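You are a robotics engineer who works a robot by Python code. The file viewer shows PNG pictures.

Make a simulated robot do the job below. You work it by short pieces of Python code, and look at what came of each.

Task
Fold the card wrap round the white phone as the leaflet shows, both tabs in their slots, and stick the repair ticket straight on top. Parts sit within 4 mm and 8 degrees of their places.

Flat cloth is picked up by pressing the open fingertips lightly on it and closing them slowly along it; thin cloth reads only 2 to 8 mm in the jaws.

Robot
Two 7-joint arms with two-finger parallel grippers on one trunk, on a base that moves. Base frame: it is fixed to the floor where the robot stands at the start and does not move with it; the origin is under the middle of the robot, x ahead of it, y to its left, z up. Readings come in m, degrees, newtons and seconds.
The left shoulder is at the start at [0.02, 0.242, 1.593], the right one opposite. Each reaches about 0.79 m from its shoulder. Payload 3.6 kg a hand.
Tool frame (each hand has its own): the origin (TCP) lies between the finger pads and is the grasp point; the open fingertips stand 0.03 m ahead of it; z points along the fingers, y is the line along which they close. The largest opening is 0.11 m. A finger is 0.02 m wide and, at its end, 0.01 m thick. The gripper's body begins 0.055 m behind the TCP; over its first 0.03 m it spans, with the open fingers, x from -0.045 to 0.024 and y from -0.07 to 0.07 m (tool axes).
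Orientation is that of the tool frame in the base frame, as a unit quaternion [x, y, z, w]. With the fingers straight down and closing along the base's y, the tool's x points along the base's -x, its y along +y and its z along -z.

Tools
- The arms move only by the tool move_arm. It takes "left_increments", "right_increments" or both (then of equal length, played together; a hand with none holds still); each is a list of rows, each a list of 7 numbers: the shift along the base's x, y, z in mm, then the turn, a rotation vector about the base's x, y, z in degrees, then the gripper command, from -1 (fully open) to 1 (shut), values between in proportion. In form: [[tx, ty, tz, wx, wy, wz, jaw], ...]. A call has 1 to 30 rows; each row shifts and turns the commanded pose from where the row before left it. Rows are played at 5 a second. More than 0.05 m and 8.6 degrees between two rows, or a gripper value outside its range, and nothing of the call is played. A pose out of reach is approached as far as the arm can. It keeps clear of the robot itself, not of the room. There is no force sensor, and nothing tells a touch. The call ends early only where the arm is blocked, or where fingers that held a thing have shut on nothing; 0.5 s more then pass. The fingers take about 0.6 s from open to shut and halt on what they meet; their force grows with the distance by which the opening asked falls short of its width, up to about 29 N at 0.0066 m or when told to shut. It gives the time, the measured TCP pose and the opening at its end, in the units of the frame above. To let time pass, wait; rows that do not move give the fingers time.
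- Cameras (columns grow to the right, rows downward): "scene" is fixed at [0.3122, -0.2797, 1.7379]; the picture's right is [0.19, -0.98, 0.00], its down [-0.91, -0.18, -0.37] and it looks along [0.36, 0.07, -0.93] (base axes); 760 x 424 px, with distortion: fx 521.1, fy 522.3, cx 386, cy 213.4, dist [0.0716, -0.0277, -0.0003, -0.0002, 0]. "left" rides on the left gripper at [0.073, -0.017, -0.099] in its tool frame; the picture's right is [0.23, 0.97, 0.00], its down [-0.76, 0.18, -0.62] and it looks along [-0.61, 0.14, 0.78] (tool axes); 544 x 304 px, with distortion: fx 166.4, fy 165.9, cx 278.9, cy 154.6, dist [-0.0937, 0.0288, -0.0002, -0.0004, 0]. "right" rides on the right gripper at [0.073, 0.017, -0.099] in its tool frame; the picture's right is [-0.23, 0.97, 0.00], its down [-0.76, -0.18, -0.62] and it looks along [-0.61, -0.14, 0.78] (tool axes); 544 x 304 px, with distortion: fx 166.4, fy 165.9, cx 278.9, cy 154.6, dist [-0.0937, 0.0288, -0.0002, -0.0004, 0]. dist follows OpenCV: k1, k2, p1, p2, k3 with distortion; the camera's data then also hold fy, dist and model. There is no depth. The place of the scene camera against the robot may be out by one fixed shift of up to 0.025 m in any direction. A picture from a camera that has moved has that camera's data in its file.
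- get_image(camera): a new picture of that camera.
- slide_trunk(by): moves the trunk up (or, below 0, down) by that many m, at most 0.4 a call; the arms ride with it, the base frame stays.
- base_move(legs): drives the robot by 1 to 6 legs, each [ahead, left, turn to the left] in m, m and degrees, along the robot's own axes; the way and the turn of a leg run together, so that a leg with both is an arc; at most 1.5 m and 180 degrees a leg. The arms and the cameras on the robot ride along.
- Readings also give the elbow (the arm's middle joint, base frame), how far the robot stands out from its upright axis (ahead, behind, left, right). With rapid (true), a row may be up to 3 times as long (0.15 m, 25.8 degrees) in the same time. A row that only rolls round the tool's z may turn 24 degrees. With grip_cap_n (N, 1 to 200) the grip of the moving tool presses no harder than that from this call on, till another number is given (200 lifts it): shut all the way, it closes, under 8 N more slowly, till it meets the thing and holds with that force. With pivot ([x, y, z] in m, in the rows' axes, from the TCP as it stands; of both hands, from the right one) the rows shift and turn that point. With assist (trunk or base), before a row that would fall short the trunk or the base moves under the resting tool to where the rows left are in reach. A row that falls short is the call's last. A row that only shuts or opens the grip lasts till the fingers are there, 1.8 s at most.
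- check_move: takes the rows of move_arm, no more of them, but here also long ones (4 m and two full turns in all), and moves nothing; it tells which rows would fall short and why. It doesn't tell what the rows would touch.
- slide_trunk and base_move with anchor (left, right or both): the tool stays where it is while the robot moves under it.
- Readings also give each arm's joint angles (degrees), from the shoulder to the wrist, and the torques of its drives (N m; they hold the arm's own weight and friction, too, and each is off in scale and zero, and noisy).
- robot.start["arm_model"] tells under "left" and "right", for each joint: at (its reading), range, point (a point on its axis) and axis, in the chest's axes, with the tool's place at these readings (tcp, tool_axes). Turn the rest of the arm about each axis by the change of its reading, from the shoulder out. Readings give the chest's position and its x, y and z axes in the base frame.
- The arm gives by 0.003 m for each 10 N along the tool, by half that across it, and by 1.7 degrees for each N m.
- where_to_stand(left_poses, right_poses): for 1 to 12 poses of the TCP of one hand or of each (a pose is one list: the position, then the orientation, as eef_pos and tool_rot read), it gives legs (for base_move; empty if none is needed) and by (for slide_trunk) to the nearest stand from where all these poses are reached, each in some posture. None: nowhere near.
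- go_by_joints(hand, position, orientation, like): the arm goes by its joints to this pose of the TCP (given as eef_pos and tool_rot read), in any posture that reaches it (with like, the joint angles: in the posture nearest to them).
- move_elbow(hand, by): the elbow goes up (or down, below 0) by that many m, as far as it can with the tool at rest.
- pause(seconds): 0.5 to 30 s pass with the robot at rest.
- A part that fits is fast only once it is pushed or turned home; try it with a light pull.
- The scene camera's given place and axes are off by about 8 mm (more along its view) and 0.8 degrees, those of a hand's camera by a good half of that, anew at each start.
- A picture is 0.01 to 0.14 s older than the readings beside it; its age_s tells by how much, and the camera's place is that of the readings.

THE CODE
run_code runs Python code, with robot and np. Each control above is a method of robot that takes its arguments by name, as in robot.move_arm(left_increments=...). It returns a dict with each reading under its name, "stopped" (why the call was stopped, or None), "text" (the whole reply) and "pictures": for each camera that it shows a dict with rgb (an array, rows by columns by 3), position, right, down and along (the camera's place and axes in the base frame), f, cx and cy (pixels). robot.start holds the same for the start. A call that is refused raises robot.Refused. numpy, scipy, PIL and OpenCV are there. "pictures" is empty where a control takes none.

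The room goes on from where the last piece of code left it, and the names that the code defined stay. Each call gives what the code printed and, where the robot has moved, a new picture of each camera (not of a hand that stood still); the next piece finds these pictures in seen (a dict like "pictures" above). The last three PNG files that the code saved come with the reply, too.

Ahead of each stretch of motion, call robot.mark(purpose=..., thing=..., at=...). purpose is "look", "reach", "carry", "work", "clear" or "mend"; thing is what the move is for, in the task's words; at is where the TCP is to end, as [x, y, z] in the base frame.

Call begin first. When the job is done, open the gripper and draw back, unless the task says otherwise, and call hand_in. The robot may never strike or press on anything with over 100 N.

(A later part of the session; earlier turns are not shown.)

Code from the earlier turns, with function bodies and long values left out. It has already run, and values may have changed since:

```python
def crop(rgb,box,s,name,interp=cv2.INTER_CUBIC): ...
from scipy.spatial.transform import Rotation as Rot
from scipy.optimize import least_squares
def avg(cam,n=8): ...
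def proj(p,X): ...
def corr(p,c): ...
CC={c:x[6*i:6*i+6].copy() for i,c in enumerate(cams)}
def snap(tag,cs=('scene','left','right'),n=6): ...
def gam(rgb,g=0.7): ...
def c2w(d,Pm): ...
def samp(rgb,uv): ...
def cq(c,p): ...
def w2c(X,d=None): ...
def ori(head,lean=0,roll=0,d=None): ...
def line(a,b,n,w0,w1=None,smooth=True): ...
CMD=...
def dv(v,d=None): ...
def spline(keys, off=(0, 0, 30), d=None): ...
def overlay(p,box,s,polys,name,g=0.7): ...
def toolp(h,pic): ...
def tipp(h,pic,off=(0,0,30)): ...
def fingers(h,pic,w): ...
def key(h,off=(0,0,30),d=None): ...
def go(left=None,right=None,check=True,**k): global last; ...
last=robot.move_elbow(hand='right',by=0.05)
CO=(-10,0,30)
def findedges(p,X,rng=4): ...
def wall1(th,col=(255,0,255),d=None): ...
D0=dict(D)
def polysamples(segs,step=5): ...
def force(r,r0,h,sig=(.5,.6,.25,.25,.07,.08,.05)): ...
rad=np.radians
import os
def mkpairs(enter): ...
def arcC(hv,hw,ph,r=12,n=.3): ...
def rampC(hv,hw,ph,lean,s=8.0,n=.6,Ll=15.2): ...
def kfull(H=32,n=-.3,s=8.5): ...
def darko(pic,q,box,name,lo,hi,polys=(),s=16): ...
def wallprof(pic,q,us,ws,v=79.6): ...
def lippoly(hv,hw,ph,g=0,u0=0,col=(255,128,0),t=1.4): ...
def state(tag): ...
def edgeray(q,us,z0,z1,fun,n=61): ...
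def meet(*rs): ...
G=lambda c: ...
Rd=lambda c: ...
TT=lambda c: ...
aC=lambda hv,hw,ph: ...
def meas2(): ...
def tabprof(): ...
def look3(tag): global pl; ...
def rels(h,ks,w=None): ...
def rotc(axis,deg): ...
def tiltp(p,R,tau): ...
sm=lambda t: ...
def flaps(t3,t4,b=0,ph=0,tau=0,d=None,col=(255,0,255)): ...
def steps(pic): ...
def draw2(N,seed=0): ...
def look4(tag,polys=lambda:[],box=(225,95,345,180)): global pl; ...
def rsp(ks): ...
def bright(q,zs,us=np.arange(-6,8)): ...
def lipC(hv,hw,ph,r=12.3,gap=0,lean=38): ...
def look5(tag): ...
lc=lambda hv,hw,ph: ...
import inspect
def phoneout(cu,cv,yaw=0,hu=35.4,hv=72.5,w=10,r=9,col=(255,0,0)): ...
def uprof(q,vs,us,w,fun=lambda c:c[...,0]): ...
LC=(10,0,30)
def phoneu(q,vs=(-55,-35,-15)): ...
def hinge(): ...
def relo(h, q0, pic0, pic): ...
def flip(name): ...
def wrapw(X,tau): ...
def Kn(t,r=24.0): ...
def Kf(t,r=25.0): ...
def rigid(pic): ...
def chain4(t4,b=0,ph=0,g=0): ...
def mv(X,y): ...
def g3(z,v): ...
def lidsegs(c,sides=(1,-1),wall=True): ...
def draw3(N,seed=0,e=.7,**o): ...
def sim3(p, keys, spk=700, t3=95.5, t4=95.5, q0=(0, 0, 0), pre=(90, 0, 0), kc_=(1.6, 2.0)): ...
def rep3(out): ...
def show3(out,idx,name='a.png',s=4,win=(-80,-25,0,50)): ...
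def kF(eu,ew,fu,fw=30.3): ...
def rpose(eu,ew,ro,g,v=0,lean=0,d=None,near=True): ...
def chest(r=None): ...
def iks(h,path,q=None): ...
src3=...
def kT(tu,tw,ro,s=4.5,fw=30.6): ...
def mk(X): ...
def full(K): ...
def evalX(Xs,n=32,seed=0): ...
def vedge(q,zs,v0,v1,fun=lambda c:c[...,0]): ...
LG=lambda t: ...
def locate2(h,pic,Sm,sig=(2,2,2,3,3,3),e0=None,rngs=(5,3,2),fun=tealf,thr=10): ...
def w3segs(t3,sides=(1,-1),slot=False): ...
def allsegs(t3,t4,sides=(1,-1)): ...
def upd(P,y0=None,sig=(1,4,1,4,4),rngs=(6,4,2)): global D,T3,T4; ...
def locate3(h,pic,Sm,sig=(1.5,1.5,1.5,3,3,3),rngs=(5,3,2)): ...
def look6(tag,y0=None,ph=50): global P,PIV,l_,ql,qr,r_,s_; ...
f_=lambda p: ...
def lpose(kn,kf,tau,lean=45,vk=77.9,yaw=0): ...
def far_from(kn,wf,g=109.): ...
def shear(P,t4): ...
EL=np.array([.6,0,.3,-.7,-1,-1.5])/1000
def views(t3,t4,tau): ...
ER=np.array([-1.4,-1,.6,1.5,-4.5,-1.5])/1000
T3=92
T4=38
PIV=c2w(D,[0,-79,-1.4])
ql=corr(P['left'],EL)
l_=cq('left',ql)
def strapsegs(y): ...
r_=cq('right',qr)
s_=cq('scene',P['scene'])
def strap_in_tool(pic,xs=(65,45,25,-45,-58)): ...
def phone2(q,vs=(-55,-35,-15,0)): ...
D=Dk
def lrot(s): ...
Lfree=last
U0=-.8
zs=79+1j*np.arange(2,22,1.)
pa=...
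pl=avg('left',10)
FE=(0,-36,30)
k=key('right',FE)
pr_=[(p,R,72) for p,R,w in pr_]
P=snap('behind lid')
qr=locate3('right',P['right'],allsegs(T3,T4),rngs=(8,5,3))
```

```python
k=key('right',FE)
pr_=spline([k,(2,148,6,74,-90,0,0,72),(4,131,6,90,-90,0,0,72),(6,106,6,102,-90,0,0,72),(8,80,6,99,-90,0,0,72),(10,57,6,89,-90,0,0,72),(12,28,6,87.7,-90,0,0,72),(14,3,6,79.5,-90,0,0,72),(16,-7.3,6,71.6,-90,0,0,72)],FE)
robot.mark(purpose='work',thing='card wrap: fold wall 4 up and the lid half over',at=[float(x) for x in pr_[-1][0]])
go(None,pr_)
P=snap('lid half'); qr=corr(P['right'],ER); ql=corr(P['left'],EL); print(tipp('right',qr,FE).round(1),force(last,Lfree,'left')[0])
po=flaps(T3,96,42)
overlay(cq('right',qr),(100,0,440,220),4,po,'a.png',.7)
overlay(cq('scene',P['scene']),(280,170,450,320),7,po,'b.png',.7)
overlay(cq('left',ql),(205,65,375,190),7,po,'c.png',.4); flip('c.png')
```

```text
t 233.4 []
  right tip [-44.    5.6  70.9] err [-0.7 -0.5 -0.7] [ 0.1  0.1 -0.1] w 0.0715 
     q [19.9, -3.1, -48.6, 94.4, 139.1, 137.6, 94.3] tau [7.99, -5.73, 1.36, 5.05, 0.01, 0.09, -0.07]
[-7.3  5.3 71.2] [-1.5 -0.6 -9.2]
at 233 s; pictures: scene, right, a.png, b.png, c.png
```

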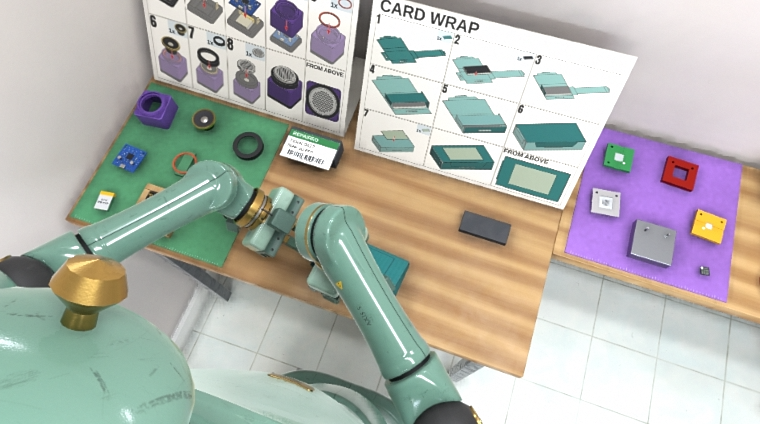

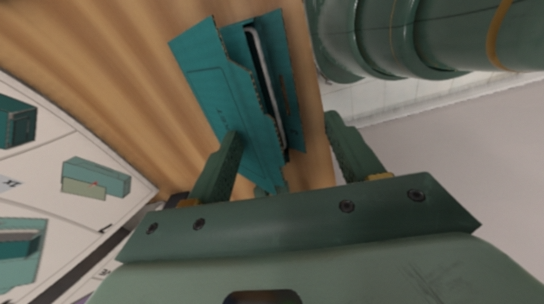

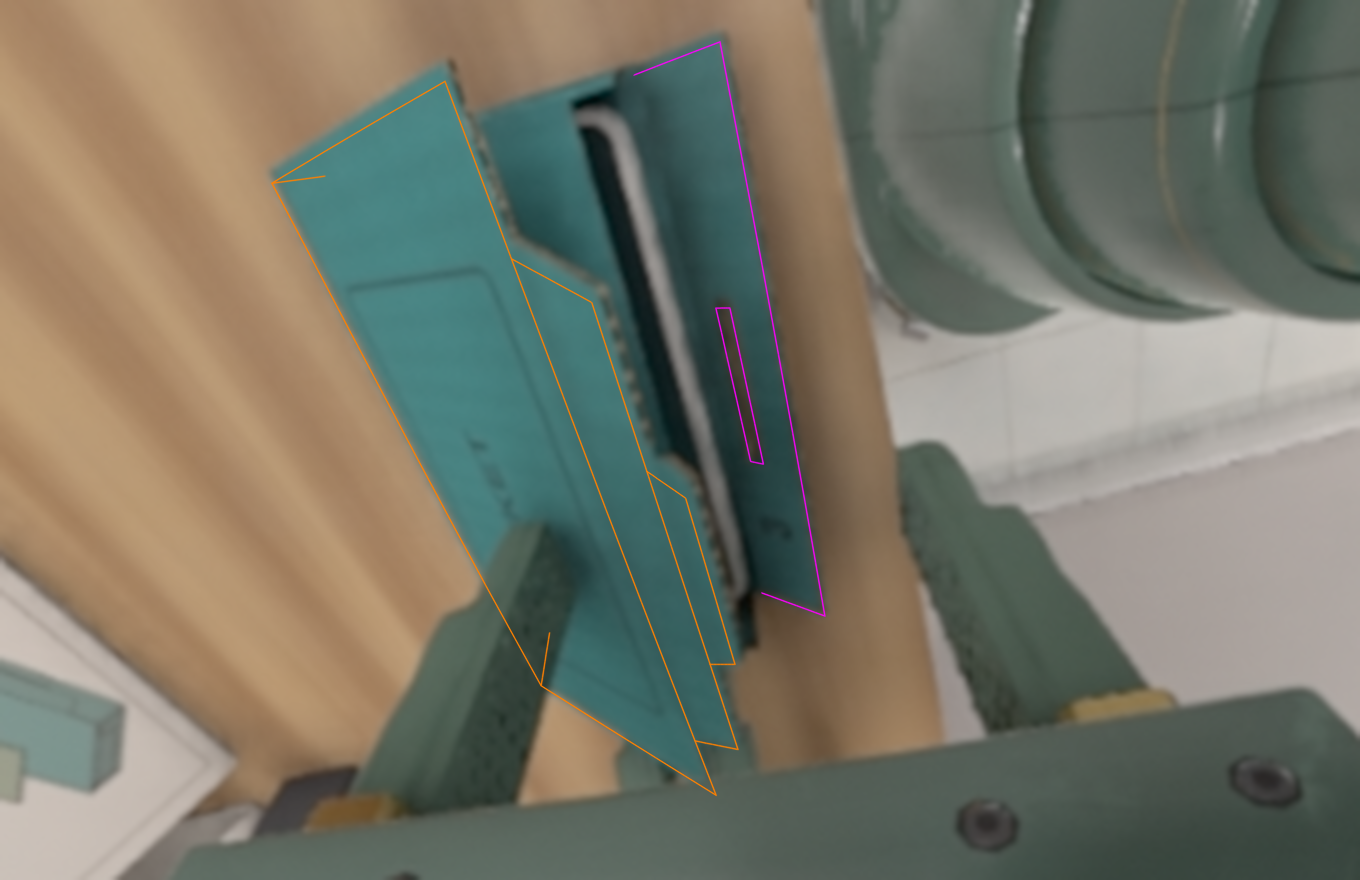

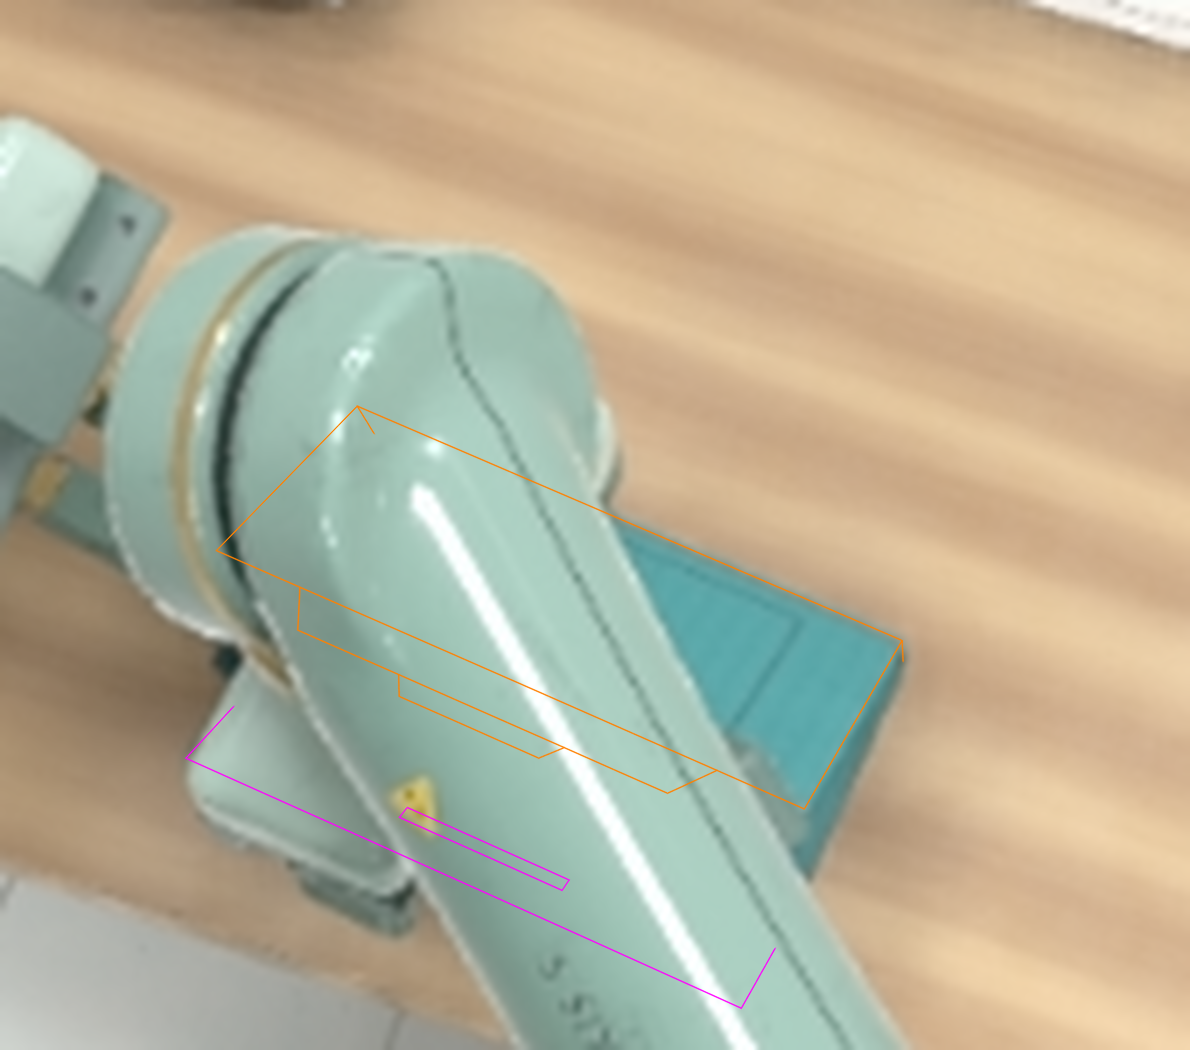

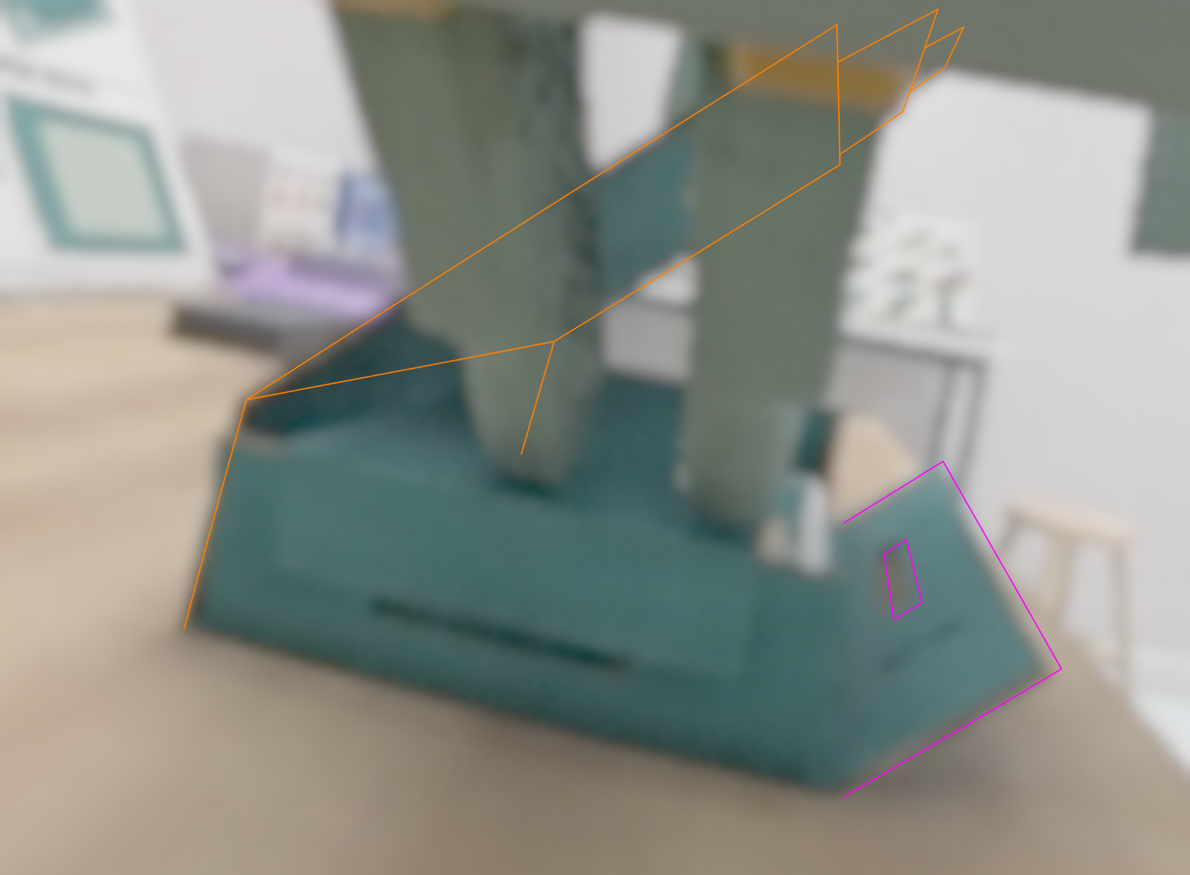

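```python
k=key('left',CO); print(np.round(k,1))
pa=spline([k,(2,-12,62.5,45.5,90,52,0,13),(5,-12,87,46,90,51,0,13),(6,-11.7,90,41,90,49,0,30),(10,-11,86.5,16.0,90,45,0,110)],CO)
k=key('right',FE); pr_=spline([k,(5,*k[1:]),(10,-11.5,6,47,-90,0,0,72)],FE)
print([w2c(p+R@np.array(LC)/1000)[1:].round(0).tolist() for p,R,w in pa])
robot.mark(purpose='reach',thing='card wrap: wall 3',at=[float(x) for x in pa[-1][0]])
go(pa,pr_); Lfree=last
P=snap('lid 18'); qr=corr(P['right'],ER); ql=corr(P['left'],EL); print(tipp('right',qr,FE).round(1),tipp('left',ql,CO).round(1))
po=flaps(T3,96,66)
overlay(cq('right',qr),(100,0,440,220),4,po,'a.png',.7)
overlay(cq('scene',P['scene']),(280,170,450,320),7,po,'b.png',.7)
overlay(cq('left',ql),(190,85,400,190),6,po+fingers('left',ql,110),'c.png',.4); flip('c.png')
```

```text
[  0.  -11.8  60.9  39.   89.9  52.   -0.   13. ]
[[74.0, 28.0], [75.0, 30.0], [81.0, 30.0], [92.0, 30.0], [100.0, 30.0], [103.0, 26.0], [103.0, 21.0], [103.0, 15.0], [103.0, 9.0], [101.0, 2.0]]
t 235.8 []
  left tip [-12.5  91.7   9.9] err [-1.7 -1.7  0.9] [-0.4 -0.1  0.3] w 0.1102 
     q [19.5, 30.0, -42.9, 80.8, 100.7, -71.9, -61.9] tau [8.91, 3.31, 3.68, 5.59, 0.47, 0.44, 0.06]
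  right tip [-49.3   8.5  47. ] err [-1.7  2.5  0. ] [ 0.1  0.2 -0.1] w 0.0715 
     q [16.9, -4.3, -47.2, 91.3, 140.2, 130.6, 96.6] tau [7.69, -6.24, 0.65, 5.47, 0.0, 0.18, -0.04]
[-11.3   7.6  45.2] [-12.   84.9  15.7]
at 236 s; pictures: scene, right, left, a.png, b.png, c.png
```

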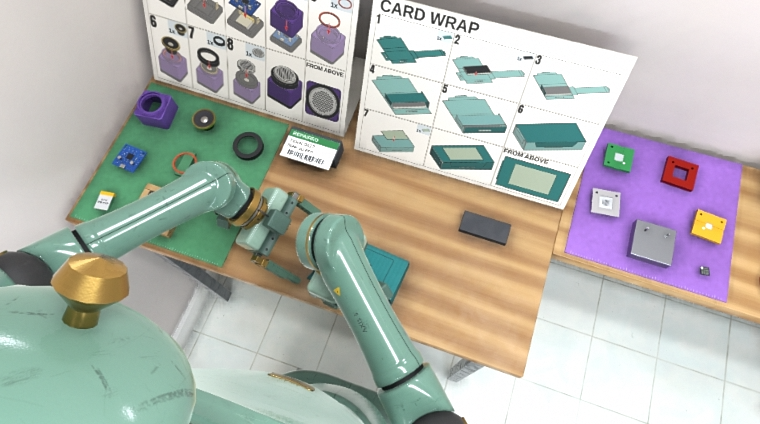

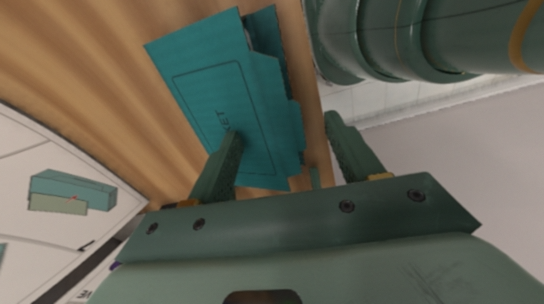

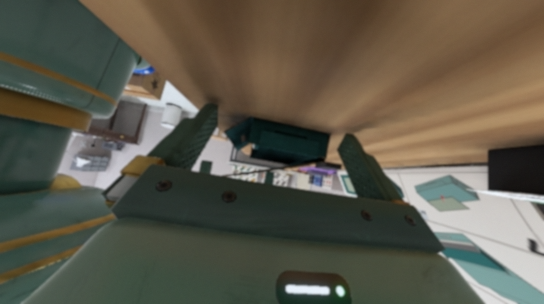

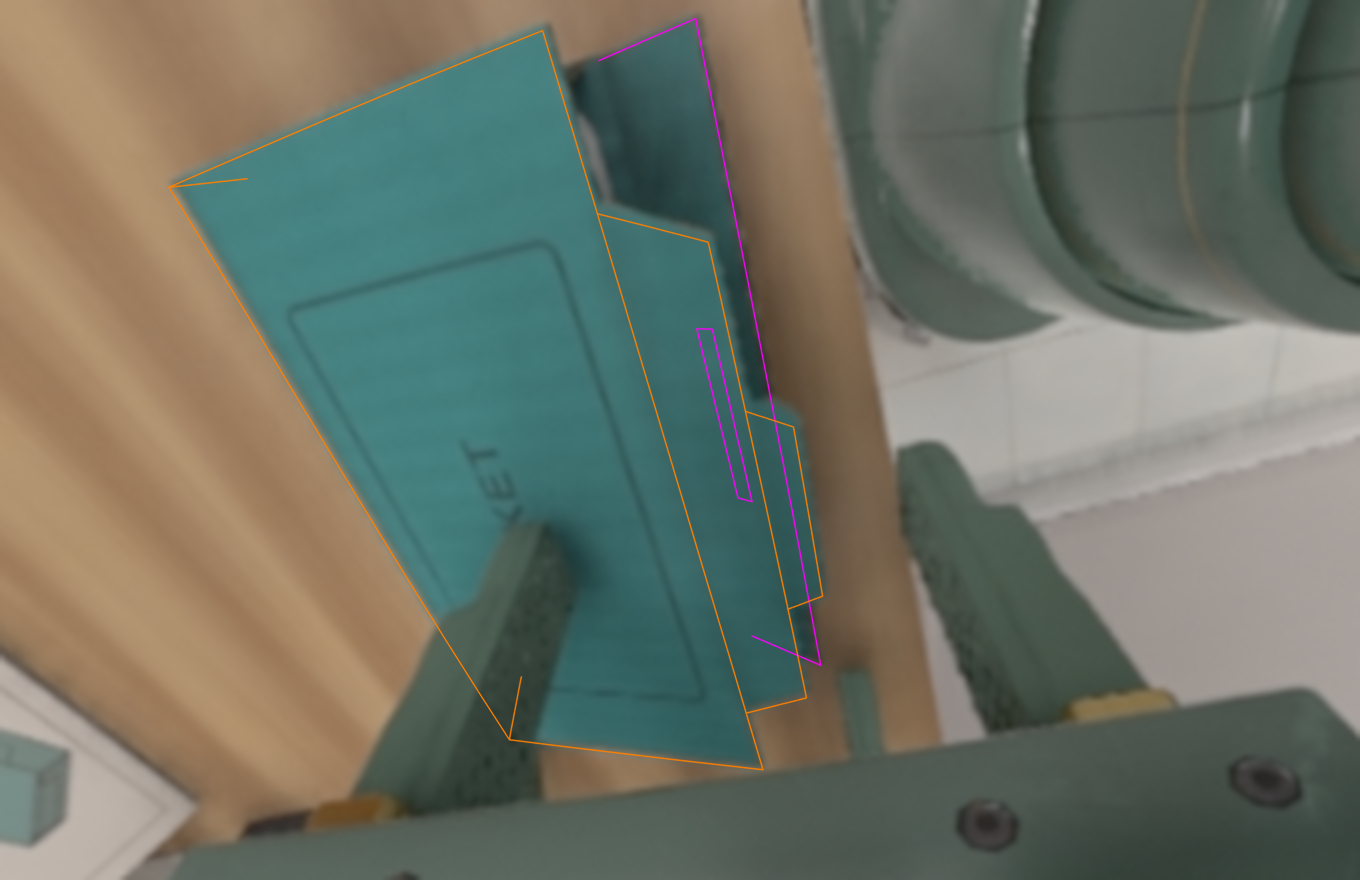

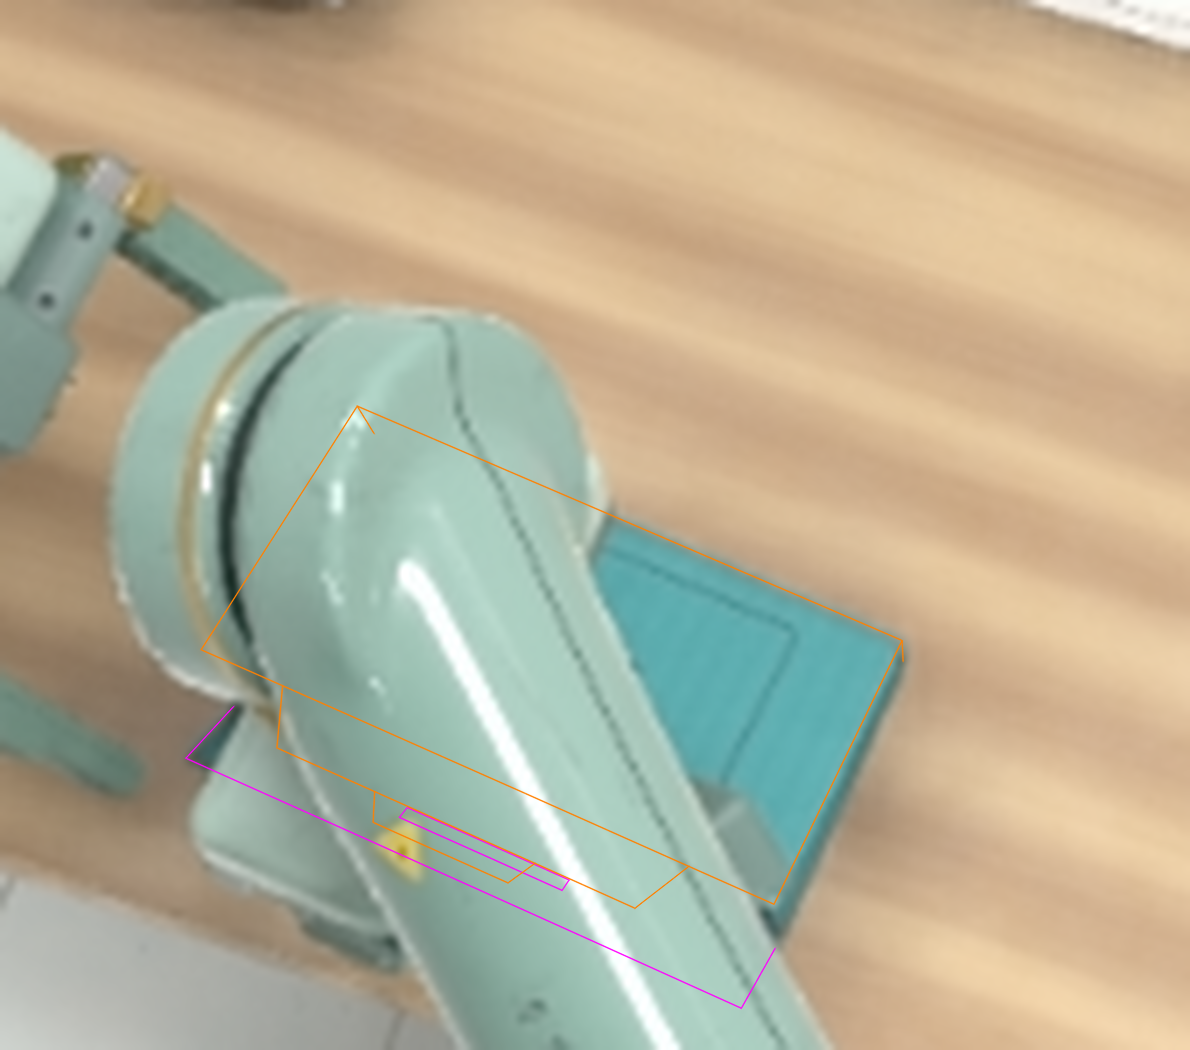

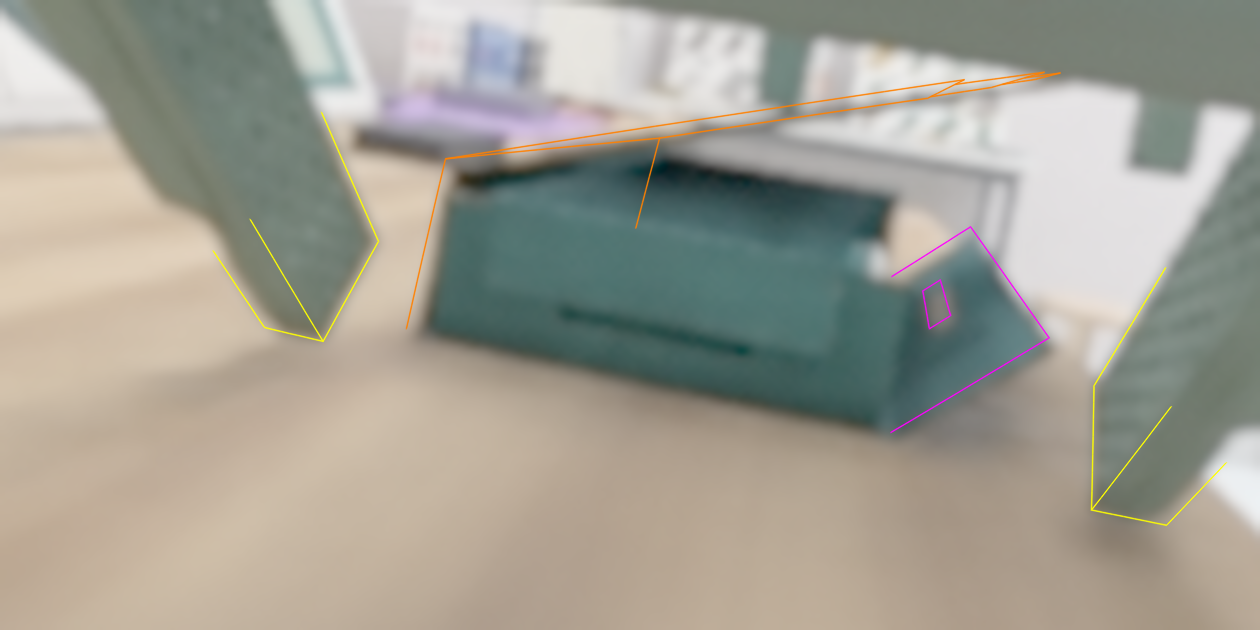

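```python
def lhold(g,ro,fu=42.2,cv=65.2,cw=14.3):
    R=rotc([0,1,0],ro)@ori(90,45,0); return c2w(D,[fu,cv+14.14,cw-14.14])-R@np.array([10,g/2,30])/1000,R
pa=line(CMD['left'],lhold(110,0,44.0,cw=14.6),5,110)
ks=[(106,.3),(103,1.5),(99.5,2.8),(96,3.7),(92.5,4.2),(89,4.1),(86,3),(85.5,1.3),(84.5,0),(83.8,0)]
gl=[110,106,103,99.5,96,92.5,89,86,86,86]
pa+=[lhold(g,ro)+(w,) for (g,ro),w in zip(ks,gl)]+[lhold(83.8,0)+(79.5,)]
print([w2c(p+R@np.array((-10,-w/2,30))/1000).round(0).tolist() for p,R,w in pa[4:]])
robot.mark(purpose='work',thing='card wrap: fold wall 3 up and hold both long walls',at=[float(x) for x in pa[-1][0]])
try: go(pa)
except RuntimeError as e: print(e)
P=snap('walls held'); qr=corr(P['right'],ER); ql=corr(P['left'],EL); print(tipp('right',qr,FE).round(1),tipp('left',ql,CO).round(1),force(last,Lfree,'left')[0])
po=flaps(90,96,66)
overlay(cq('right',qr),(100,0,440,220),4,po,'a.png',.7)
overlay(cq('scene',P['scene']),(280,170,450,320),7,po,'b.png',.7)
overlay(cq('left',ql),(200,95,380,190),7,po+fingers('left',ql,last['left_grip_width']*1000),'c.png',.4); flip('c.png')
```

```text
[[-66.0, 65.0, 15.0], [-66.0, 65.0, 15.0], [-62.0, 65.0, 17.0], [-58.0, 65.0, 19.0], [-54.0, 65.0, 21.0], [-51.0, 65.0, 21.0], [-47.0, 65.0, 21.0], [-44.0, 65.0, 19.0], [-43.0, 65.0, 16.0], [-43.0, 65.0, 14.0], [-43.0, 65.0, 14.0], [-39.0, 65.0, 14.0]]
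t 239.8 []
  left tip [ 0.4 72.5  8.2] err [0.  0.3 0.9] [-0.2 -0.   0. ] w 0.0819 
     q [21.9, 26.6, -44.3, 77.8, 99.0, -71.9, -60.8] tau [10.08, 2.25, 3.75, 4.92, 0.32, 0.43, 0.02]
[-11.5   7.8  45.1] [ 1.7 63.4 14. ] [ 0.8 -0.1 -1.1]
at 240 s; pictures: scene, left, a.png, b.png, c.png
```

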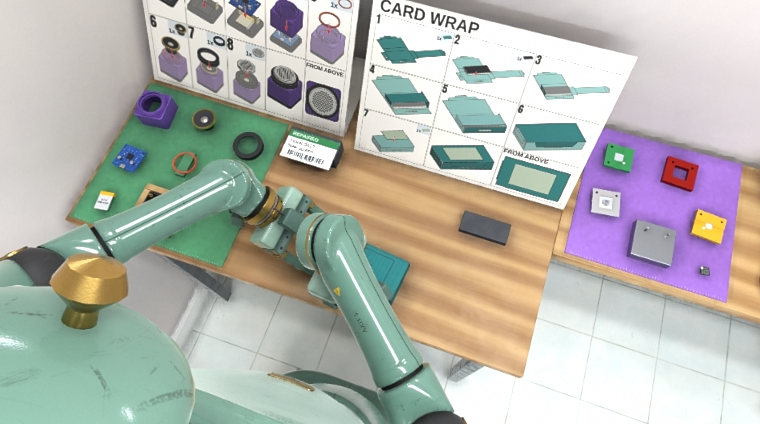

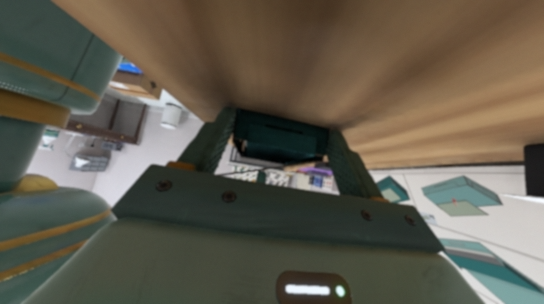

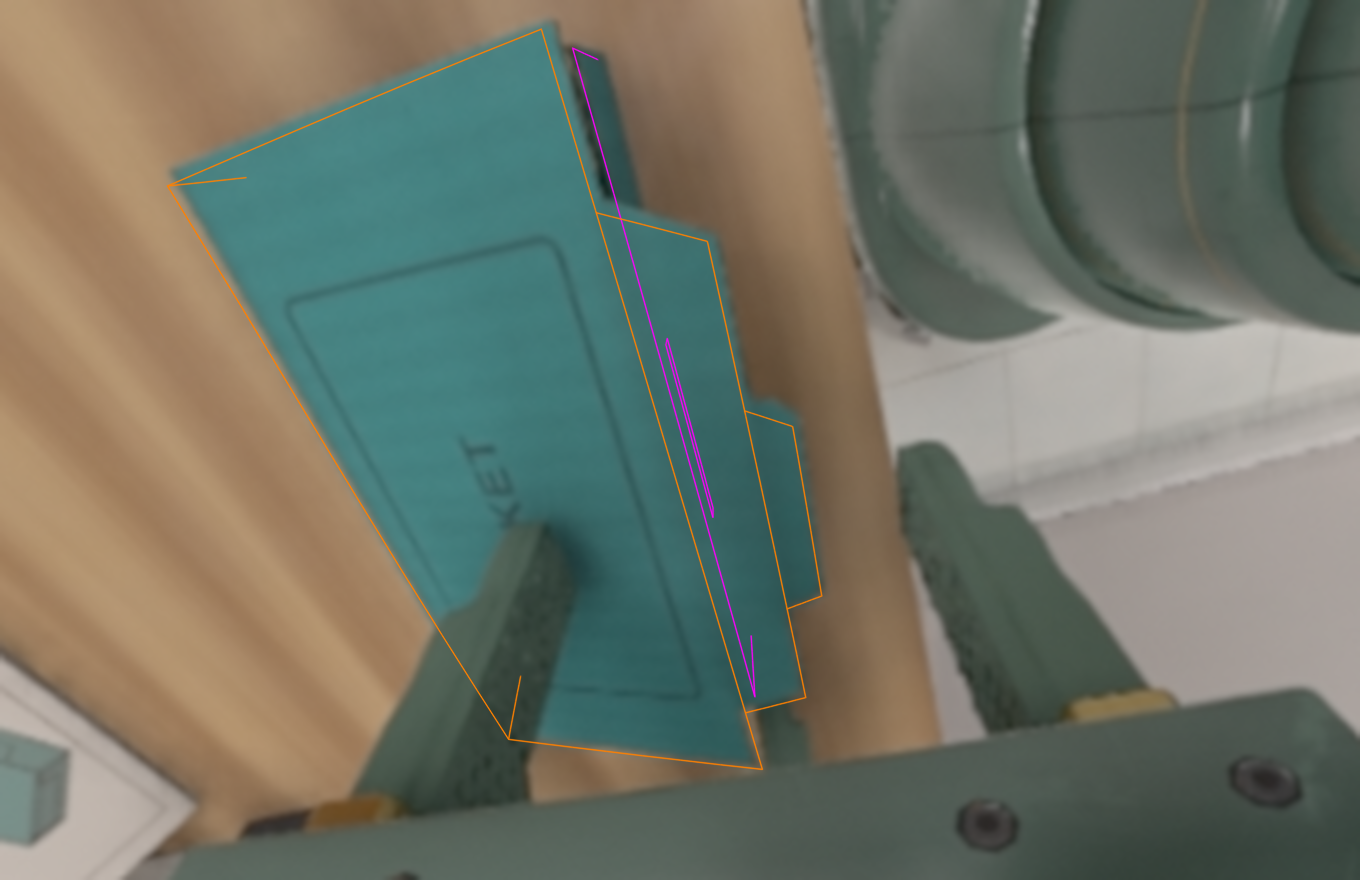

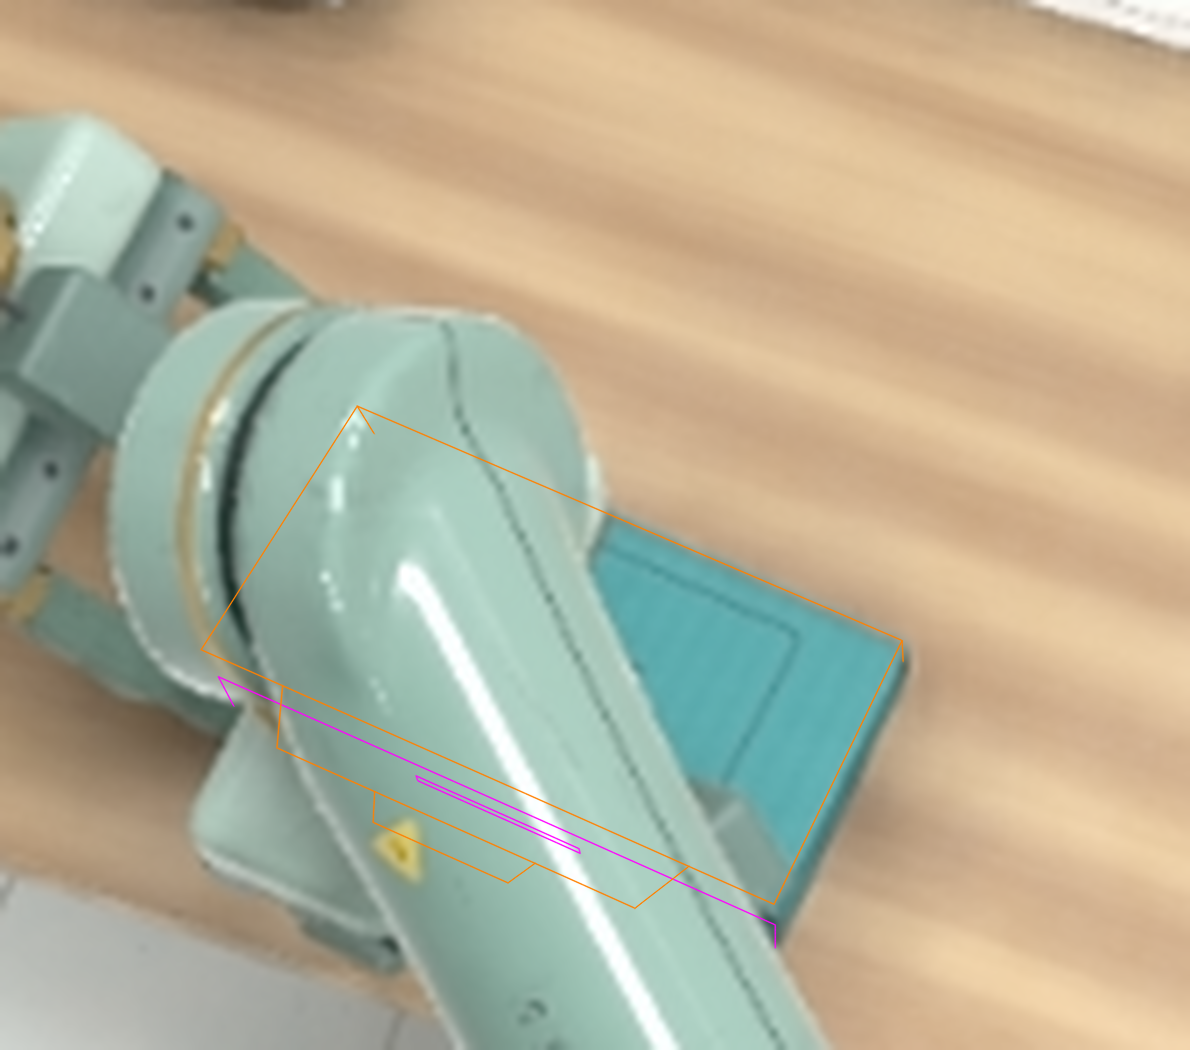

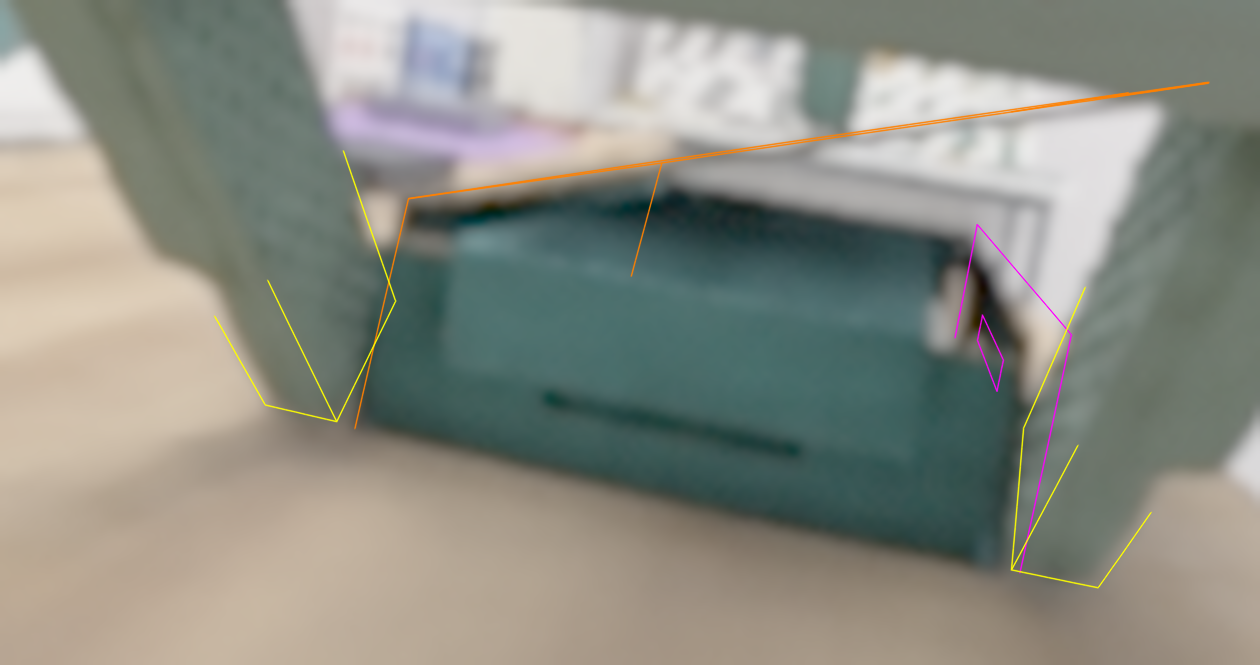

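```python
src3b=src3.replace("rest=np.maximum(rest,np.clip(.63*(ang-.46),0,1.03)*p['pl']); rest=np.minimum(rest,ang+.7)","rest=np.maximum(rest,np.minimum(np.minimum(ang-.54,.7+(ang-1.24)*.5),1.05)*p['pl']); rest=np.minimum(rest,ang+.4)")
assert src3b!=src3; exec(src3b)
def draw4(N,seed=0,e=.8):
    p=draw3(N,seed,e); g=np.random.default_rng(seed+5); p['muf']=g.uniform(.25,1.1,N); p['muc']=g.uniform(.25,.6,N); p['fr']=g.uniform(0,.12,N); p['sc']=g.uniform(.5,.9,N); p['pl']=g.uniform(.9,1.03,N); return p
HU=-46.0
for X in([[-12.5,6.2,26.5],[-11.5,8,32],[-10,11,40],[-5.5,16.5,46]],[[-11,5.8,27],[-10,7.5,33],[-9,11,40],[-5,16.5,46]],[[-12,6.2,27],[-12,7,36],[-10,11,43],[-5.5,16.5,48]],[[-10,5.5,28],[-10.5,6.5,37],[-9.5,10.5,44],[-5.5,16.5,49]]):
    K=full(mk(np.array(X,float))); p=draw4(300); out=sim3(p,K,t3=96,t4=96); bad=np.where(out[-1]['mx'][2]<100)[0]; print(X,len(bad),[(k,float(p[k][bad].mean().round(2))) for k in('muf','kt','hp','rr')],p['eC'][bad].mean().round(2), 'slipped off edge',(out[-1]['s'][bad]<0).sum())
    if X[0][0]==-12.5: rep3(out); show3(out,list(bad[:4])+[0,1],s=3)
```

```text
[[-12.5, 6.2, 26.5], [-11.5, 8, 32], [-10, 11, 40], [-5.5, 16.5, 46]] 21 [('muf', 0.58), ('kt', 34.84), ('hp', 0.33), ('rr', 0.79)] (-0.5+0.7j) slipped off edge 5
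[-64.   29.5   0.   51.5] hw 29.0/29.3/31.5 lip 0.2/2.8/5.0 tab 0.3/1.3/2.9 s -2.7/-1.7/-0.8 F 0.0/0.0/0.2 d -32.4/-31.7/-31.2 r 24.9/26.3/28.0
[-62.   17.7  13.2  51.5] hw 28.9/29.0/29.0 lip 26.9/32.2/36.3 tab 3.8/10.8/24.4 s -3.7/-2.7/-2.0 F 1.1/1.8/2.7 d -27.0/-25.9/-24.9 r 12.1/13.2/14.5
[-58.5   6.2  26.5  51.5] hw 28.9/29.0/31.0 lip 15.7/43/56 tab 11.7/23.0/64 s 0.8/4.7/13.7 F 0.5/1.5/2.7 d -26.7/-21.0/-17.7 r 7.0/9.7/17.6
[-57.5   8.   32.   40. ] hw 28.9/29.2/31.2 lip 7.6/32.8/45 tab 20.6/59/77 s 0.8/4.9/14.2 F 0.9/2.2/5.4 d -27.2/-20.1/-16.1 r 9.0/11.9/19.3
[-56.   11.   40.   28.3] hw 28.9/29.2/31.1 lip 3.1/22.8/36.1 tab 25.7/86/97 s 1.0/4.9/14.6 F 1.0/2.6/5.5 d -27.7/-19.4/-15.4 r 12.2/14.6/21.4
[-51.5  16.5  46.   17.7] hw 28.9/29.2/31.1 lip -13.4/9.4/17.3 tab 83/124/134 s 1.1/5.2/14.8 F 2.0/6.2/15.5 d -24.2/-17.9/-16.8 r 17.6/20.2/26.3
[[-11, 5.8, 27], [-10, 7.5, 33], [-9, 11, 40], [-5, 16.5, 46]] 21 [('muf', 0.63), ('kt', 47.66), ('hp', 0.19), ('rr', 0.9)] (0.47+0.42j) slipped off edge 13
[[-12, 6.2, 27], [-12, 7, 36], [-10, 11, 43], [-5.5, 16.5, 48]] 52 [('muf', 0.58), ('kt', 34.98), ('hp', 0.4), ('rr', 0.78)] (-0.57+0.58j) slipped off edge 5
[[-10, 5.5, 28], [-10.5, 6.5, 37], [-9.5, 10.5, 44], [-5.5, 16.5, 49]] 36 [('muf', 0.56), ('kt', 35.97), ('hp', 0.32), ('rr', 0.77)] (-0.28+0.6j) slipped off edge 13
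at 240 s; pictures: a.png
```

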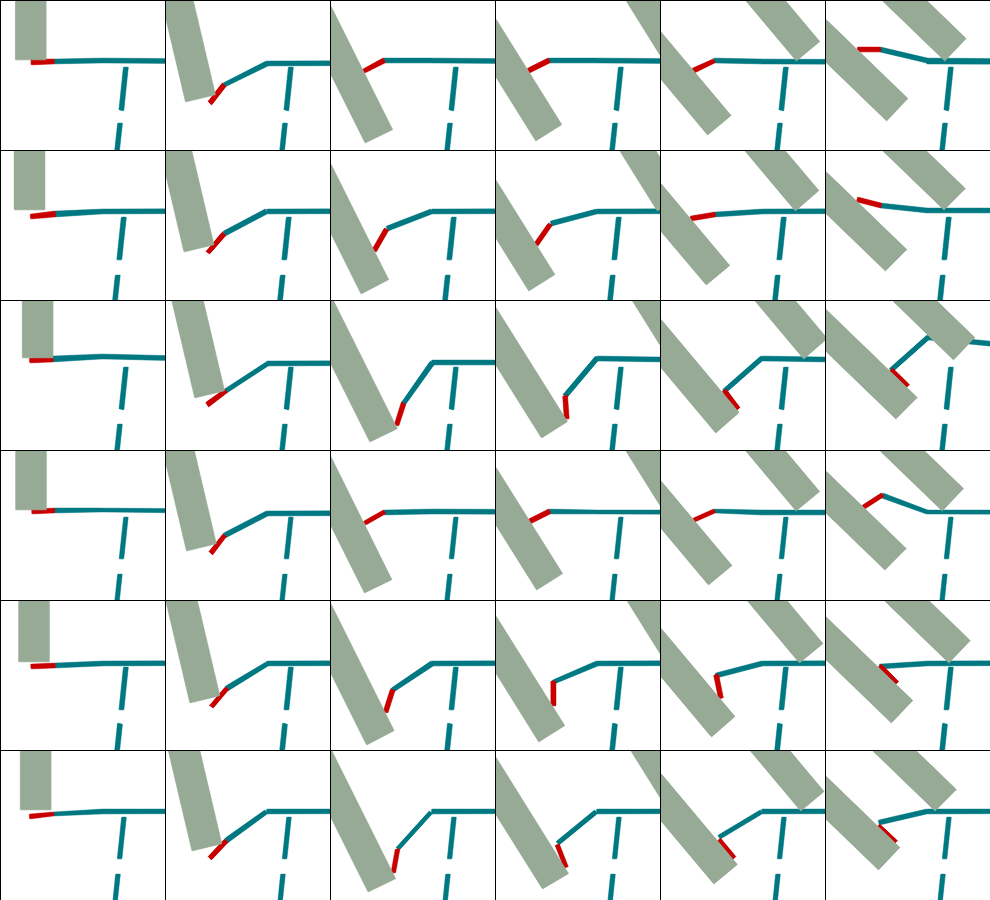

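```python
def lidX(t4,th,r,v,n=.7):
    h=41.2-.7j+30.1*np.exp(1j*rad(t4)); e=np.exp(1j*rad(th)); z=h+e*np.asarray(r)-1j*e*n; return np.stack(np.broadcast_arrays(z.real,v,z.imag),-1)
def lidsegs2(t4,th,near=True):
    f=lambda r,v:lidX(t4,th,r,v); e=f(1,0)-f(0,0)
    S=[(f(-.3,-77),f(-.3,77),-e,24)]+[(f(0,s*77.9),f(84,s*77.9),[0,s,0],14) for s in(1,-1)]+[([-41.8,-77,-.7],[-41.8,-45,-.7],[-1,0,0],6)]
    return polysamples(S)
TK=None
def tksegs(t4,th,tk):
    f=lambda r,v:lidX(t4,th,r,v); e=f(1,0)-f(0,0); a,b,c,d=tk
    return polysamples([(f(a,c),f(a,d),-e,16),(f(b,c),f(b,d),e,16),(f(a,c),f(b,c),[0,-1,0],10),(f(a,d),f(b,d),[0,1,0],10)])
def darklines(p,X,rng=3,thr=2.5):
    uv=proj(p,X); out=[]; H,W=p['rgb'].shape[:2]
    for i,(a,b,c) in enumerate(uv):
        if not(6<a[0]<W-6 and 6<a[1]<H-6): continue
        t=(b-a)/np.linalg.norm(b-a); n=np.array([-t[1],t[0]]); ss=np.arange(-rng-2,rng+2.01,.125); col=np.mean([samp(p['rgb'],a+k*t+ss[:,None]*n) for k in(-1,0,1)],0); f=col[:,1:].mean(1)
        g=np.minimum(f[32:],f[:-32])-f[16:-16]; k=g.argmax(); c0,c1=col[k],col[k+32]
        if g[k]<thr or k in(0,len(g)-1) or min(c0[2]/c0[0],c1[2]/c1[0])<1.3: continue
        g=(f[32:]+f[:-32])/2-f[16:-16]; s2=ss[16:-16]; wv=np.clip(g-.6*g[k],0,None)*(abs(s2-s2[k])<1.5); out.append((i,*(a+(wv@s2/wv.sum())*n),*n))
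    return np.array(out)
def fitlid(P,t4,th,sig=(1,2,.6,1.5,2),rngs=(6,4,2),apply=True):
    global D,qr,r_,s_,T4,TH,PIV
    s_=cq('scene',P['scene']); y0=np.r_[0,0,0,t4,th,ER*1000]; y=y0.copy(); sg=np.r_[sig,1.3,1.3,1.3,3,3,3]
    cam=lambda y:corr(P['right'],CC['right']+y[5:]/1000)
    def mods(y):
        a=c2w(D,mv(lidsegs2(y[3],y[4]),y)); o=[(s_,a+dv([0,-.3,0]),findedges),(cam(y),a,findedges)]
        if TK is not None: b=c2w(D,mv(tksegs(y[3],y[4],TK),y)); o+=[(s_,b+dv([0,-.3,0]),darklines),(cam(y),b,darklines)]
        return o
    for rng in rngs:
        M=[fn(p,X,rng) for p,X,fn in mods(y)]
        def rs(z):
            r=np.concatenate([((proj(p,X[m[:,0].astype(int),0])-m[:,1:3])*m[:,3:5]).sum(1)/.3 for (p,X,_),m in zip(mods(z),M) if len(m)]); return np.r_[np.sign(r)*np.sqrt(4*np.log1p(r*r/4)),(z-y0)/sg]
        s=least_squares(rs,y); y=s.x
    print('lid fit',[len(m) for m in M],'rms',s.fun.std().round(2),y.round(1))
    if apply:
        c_=c2w(D,[y[0],y[1],0])*1000; D=dict(D,x=c_[0],y=c_[1],yaw=D['yaw']+y[2]); T4,TH=y[3:5]; qr=corr(P['right'],y[5:]/1000); r_=cq('right',qr); PIV=c2w(D,[0,-79,-1.4])
fitlid(P,96,162); print(tipp('right',qr,FE).round(1),lidX(T4,TH,52,0).round(1))
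tk=np.array([11,73,-51,51.])
for rng in(8,4,2):
    m=darklines(r_,c2w(D,tksegs(T4,TH,tk)),rng)
    s=least_squares(lambda z:((proj(r_,c2w(D,tksegs(T4,TH,z))[m[:,0].astype(int),0])-m[:,1:3])*m[:,3:5]).sum(1),tk,loss='cauchy',f_scale=.5); tk=s.x; print(len(m),tk.round(2),s.fun.std().round(2))
def tkpoly(tk=None): a,b,c,d=TK if tk is None else tk; return [(c2w(D,lidX(T4,TH,[a,a,b,b,a],np.array([c,d,d,c,c]))),(255,0,0))]
overlay(r_,(130,0,340,200),5,flaps(96,T4,TH-T4)+tkpoly(tk)+fingers('right',qr,71.5),'a.png',.7)
```

```text
lid fit [28, 51] rms 0.61 [  0.5  -4.4  -0.8  97.1 162.7  -2.2  -2.6  -1.8  -2.   -4.9   1.3]
[-12.    8.8  45.7] [-11.9   0.   45.3]
43 [  9.44  74.01 -52.52  53.18] 0.09
46 [  9.41  74.01 -52.52  53.2 ] 0.1
46 [  9.41  74.01 -52.52  53.2 ] 0.1
at 240 s; pictures: a.png
```

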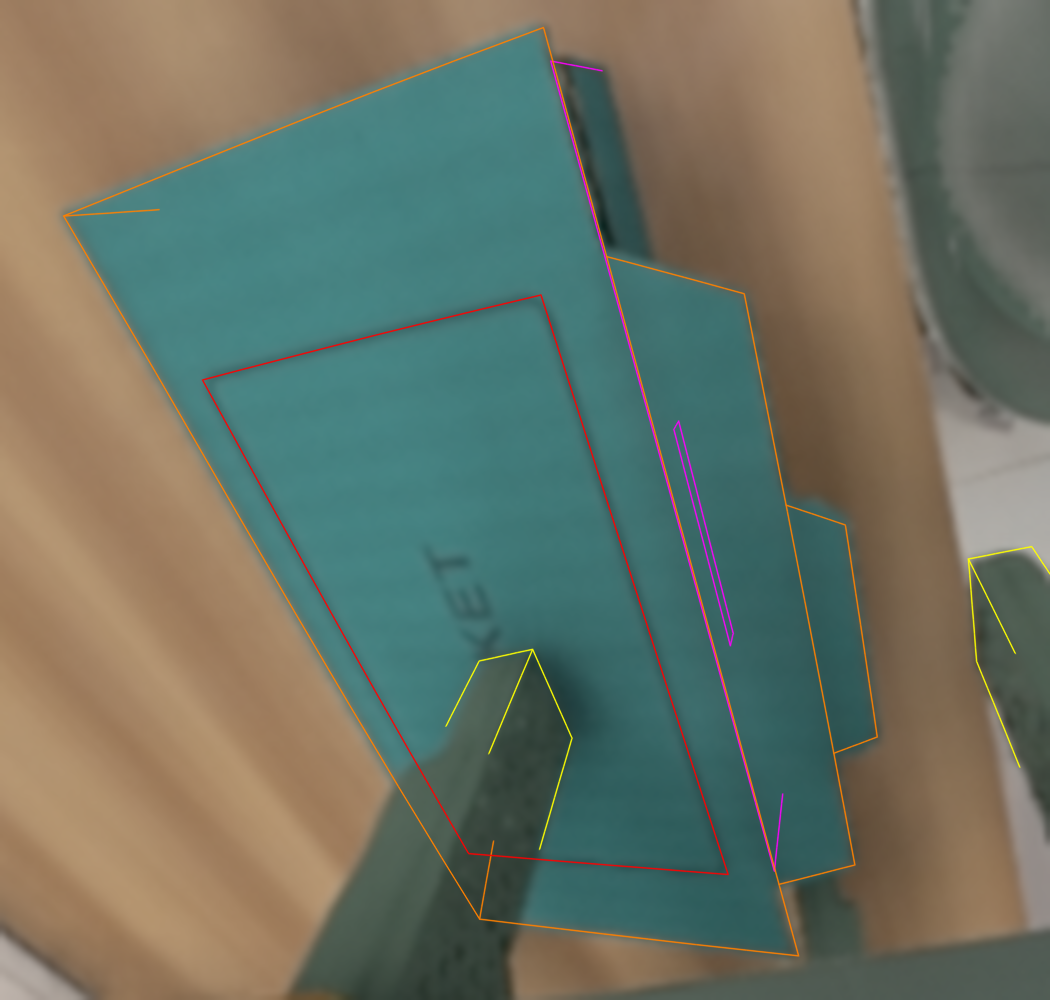

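```python
TK=np.array([9.5,74.1,-52.85,52.85])
def lidsegs2(t4,th,scene=False):
    f=lambda r,v:lidX(t4,th,r,v); e=f(1,0)-f(0,0)
    S=[(f(-.3,-77),f(-.3,77),-e,24),(f(0,77.9),f(84,77.9),[0,1,0],14),([-41.8,-77,-.7],[-41.8,-45,-.7],[-1,0,0],6)]
    S+=[([-37,-78.9,-.5],[37,-78.9,-.5],[0,-1,0],14)] if scene else [(f(0,-77.9),f(84,-77.9),[0,-1,0],14)]
    return polysamples(S)
exec(inspect.getsource(fitlid).replace("o=[(s_,a+dv([0,-.3,0]),findedges)","o=[(s_,c2w(D,mv(lidsegs2(y[3],y[4],True),y))+dv([0,-.3,0]),findedges)"))
fitlid(P,96,162.5,sig=(1,4,1,1,2)); fitlid(P,96,162.5,sig=(1,4,1,1,2)); print(w2c(c2w(D,[0,0,0]),D0).round(1),D['yaw']-D0['yaw'])
print(tipp('right',qr,FE).round(1),lidX(T4,TH,52,0).round(1),np.round(key('right',FE),1))
def attitude(q):
    R=toolp('right',q)[1]; Rr=Rot.from_euler('z',-D['yaw'],degrees=True).as_matrix()@R@np.diag([1,-1,-1.]); return Rot.from_matrix(Rr).as_euler('ZYX',degrees=True).round(1)
print(attitude(qr))
```

```text
lid fit [27, 51, 18, 46] rms 0.5 [  0.1   4.2  -0.1  97.4 162.4  -1.5  -0.3   0.7   2.9  -5.3   0. ]
lid fit [27, 51, 18, 46] rms 0.49 [  0.    0.   -0.   97.4 162.4  -1.5  -0.3   0.7   2.9  -5.2  -0. ]
[ -2.5 -32.5   0. ] -6.185550893961308
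[-12.    8.6  45.6] [-12.    0.   45.5] [  0.  -12.2   6.   47.  -89.1   0.    0.   72. ]
[-88.9   0.4  -0.4]
at 240 s; pictures: none, as the robot has not moved
```

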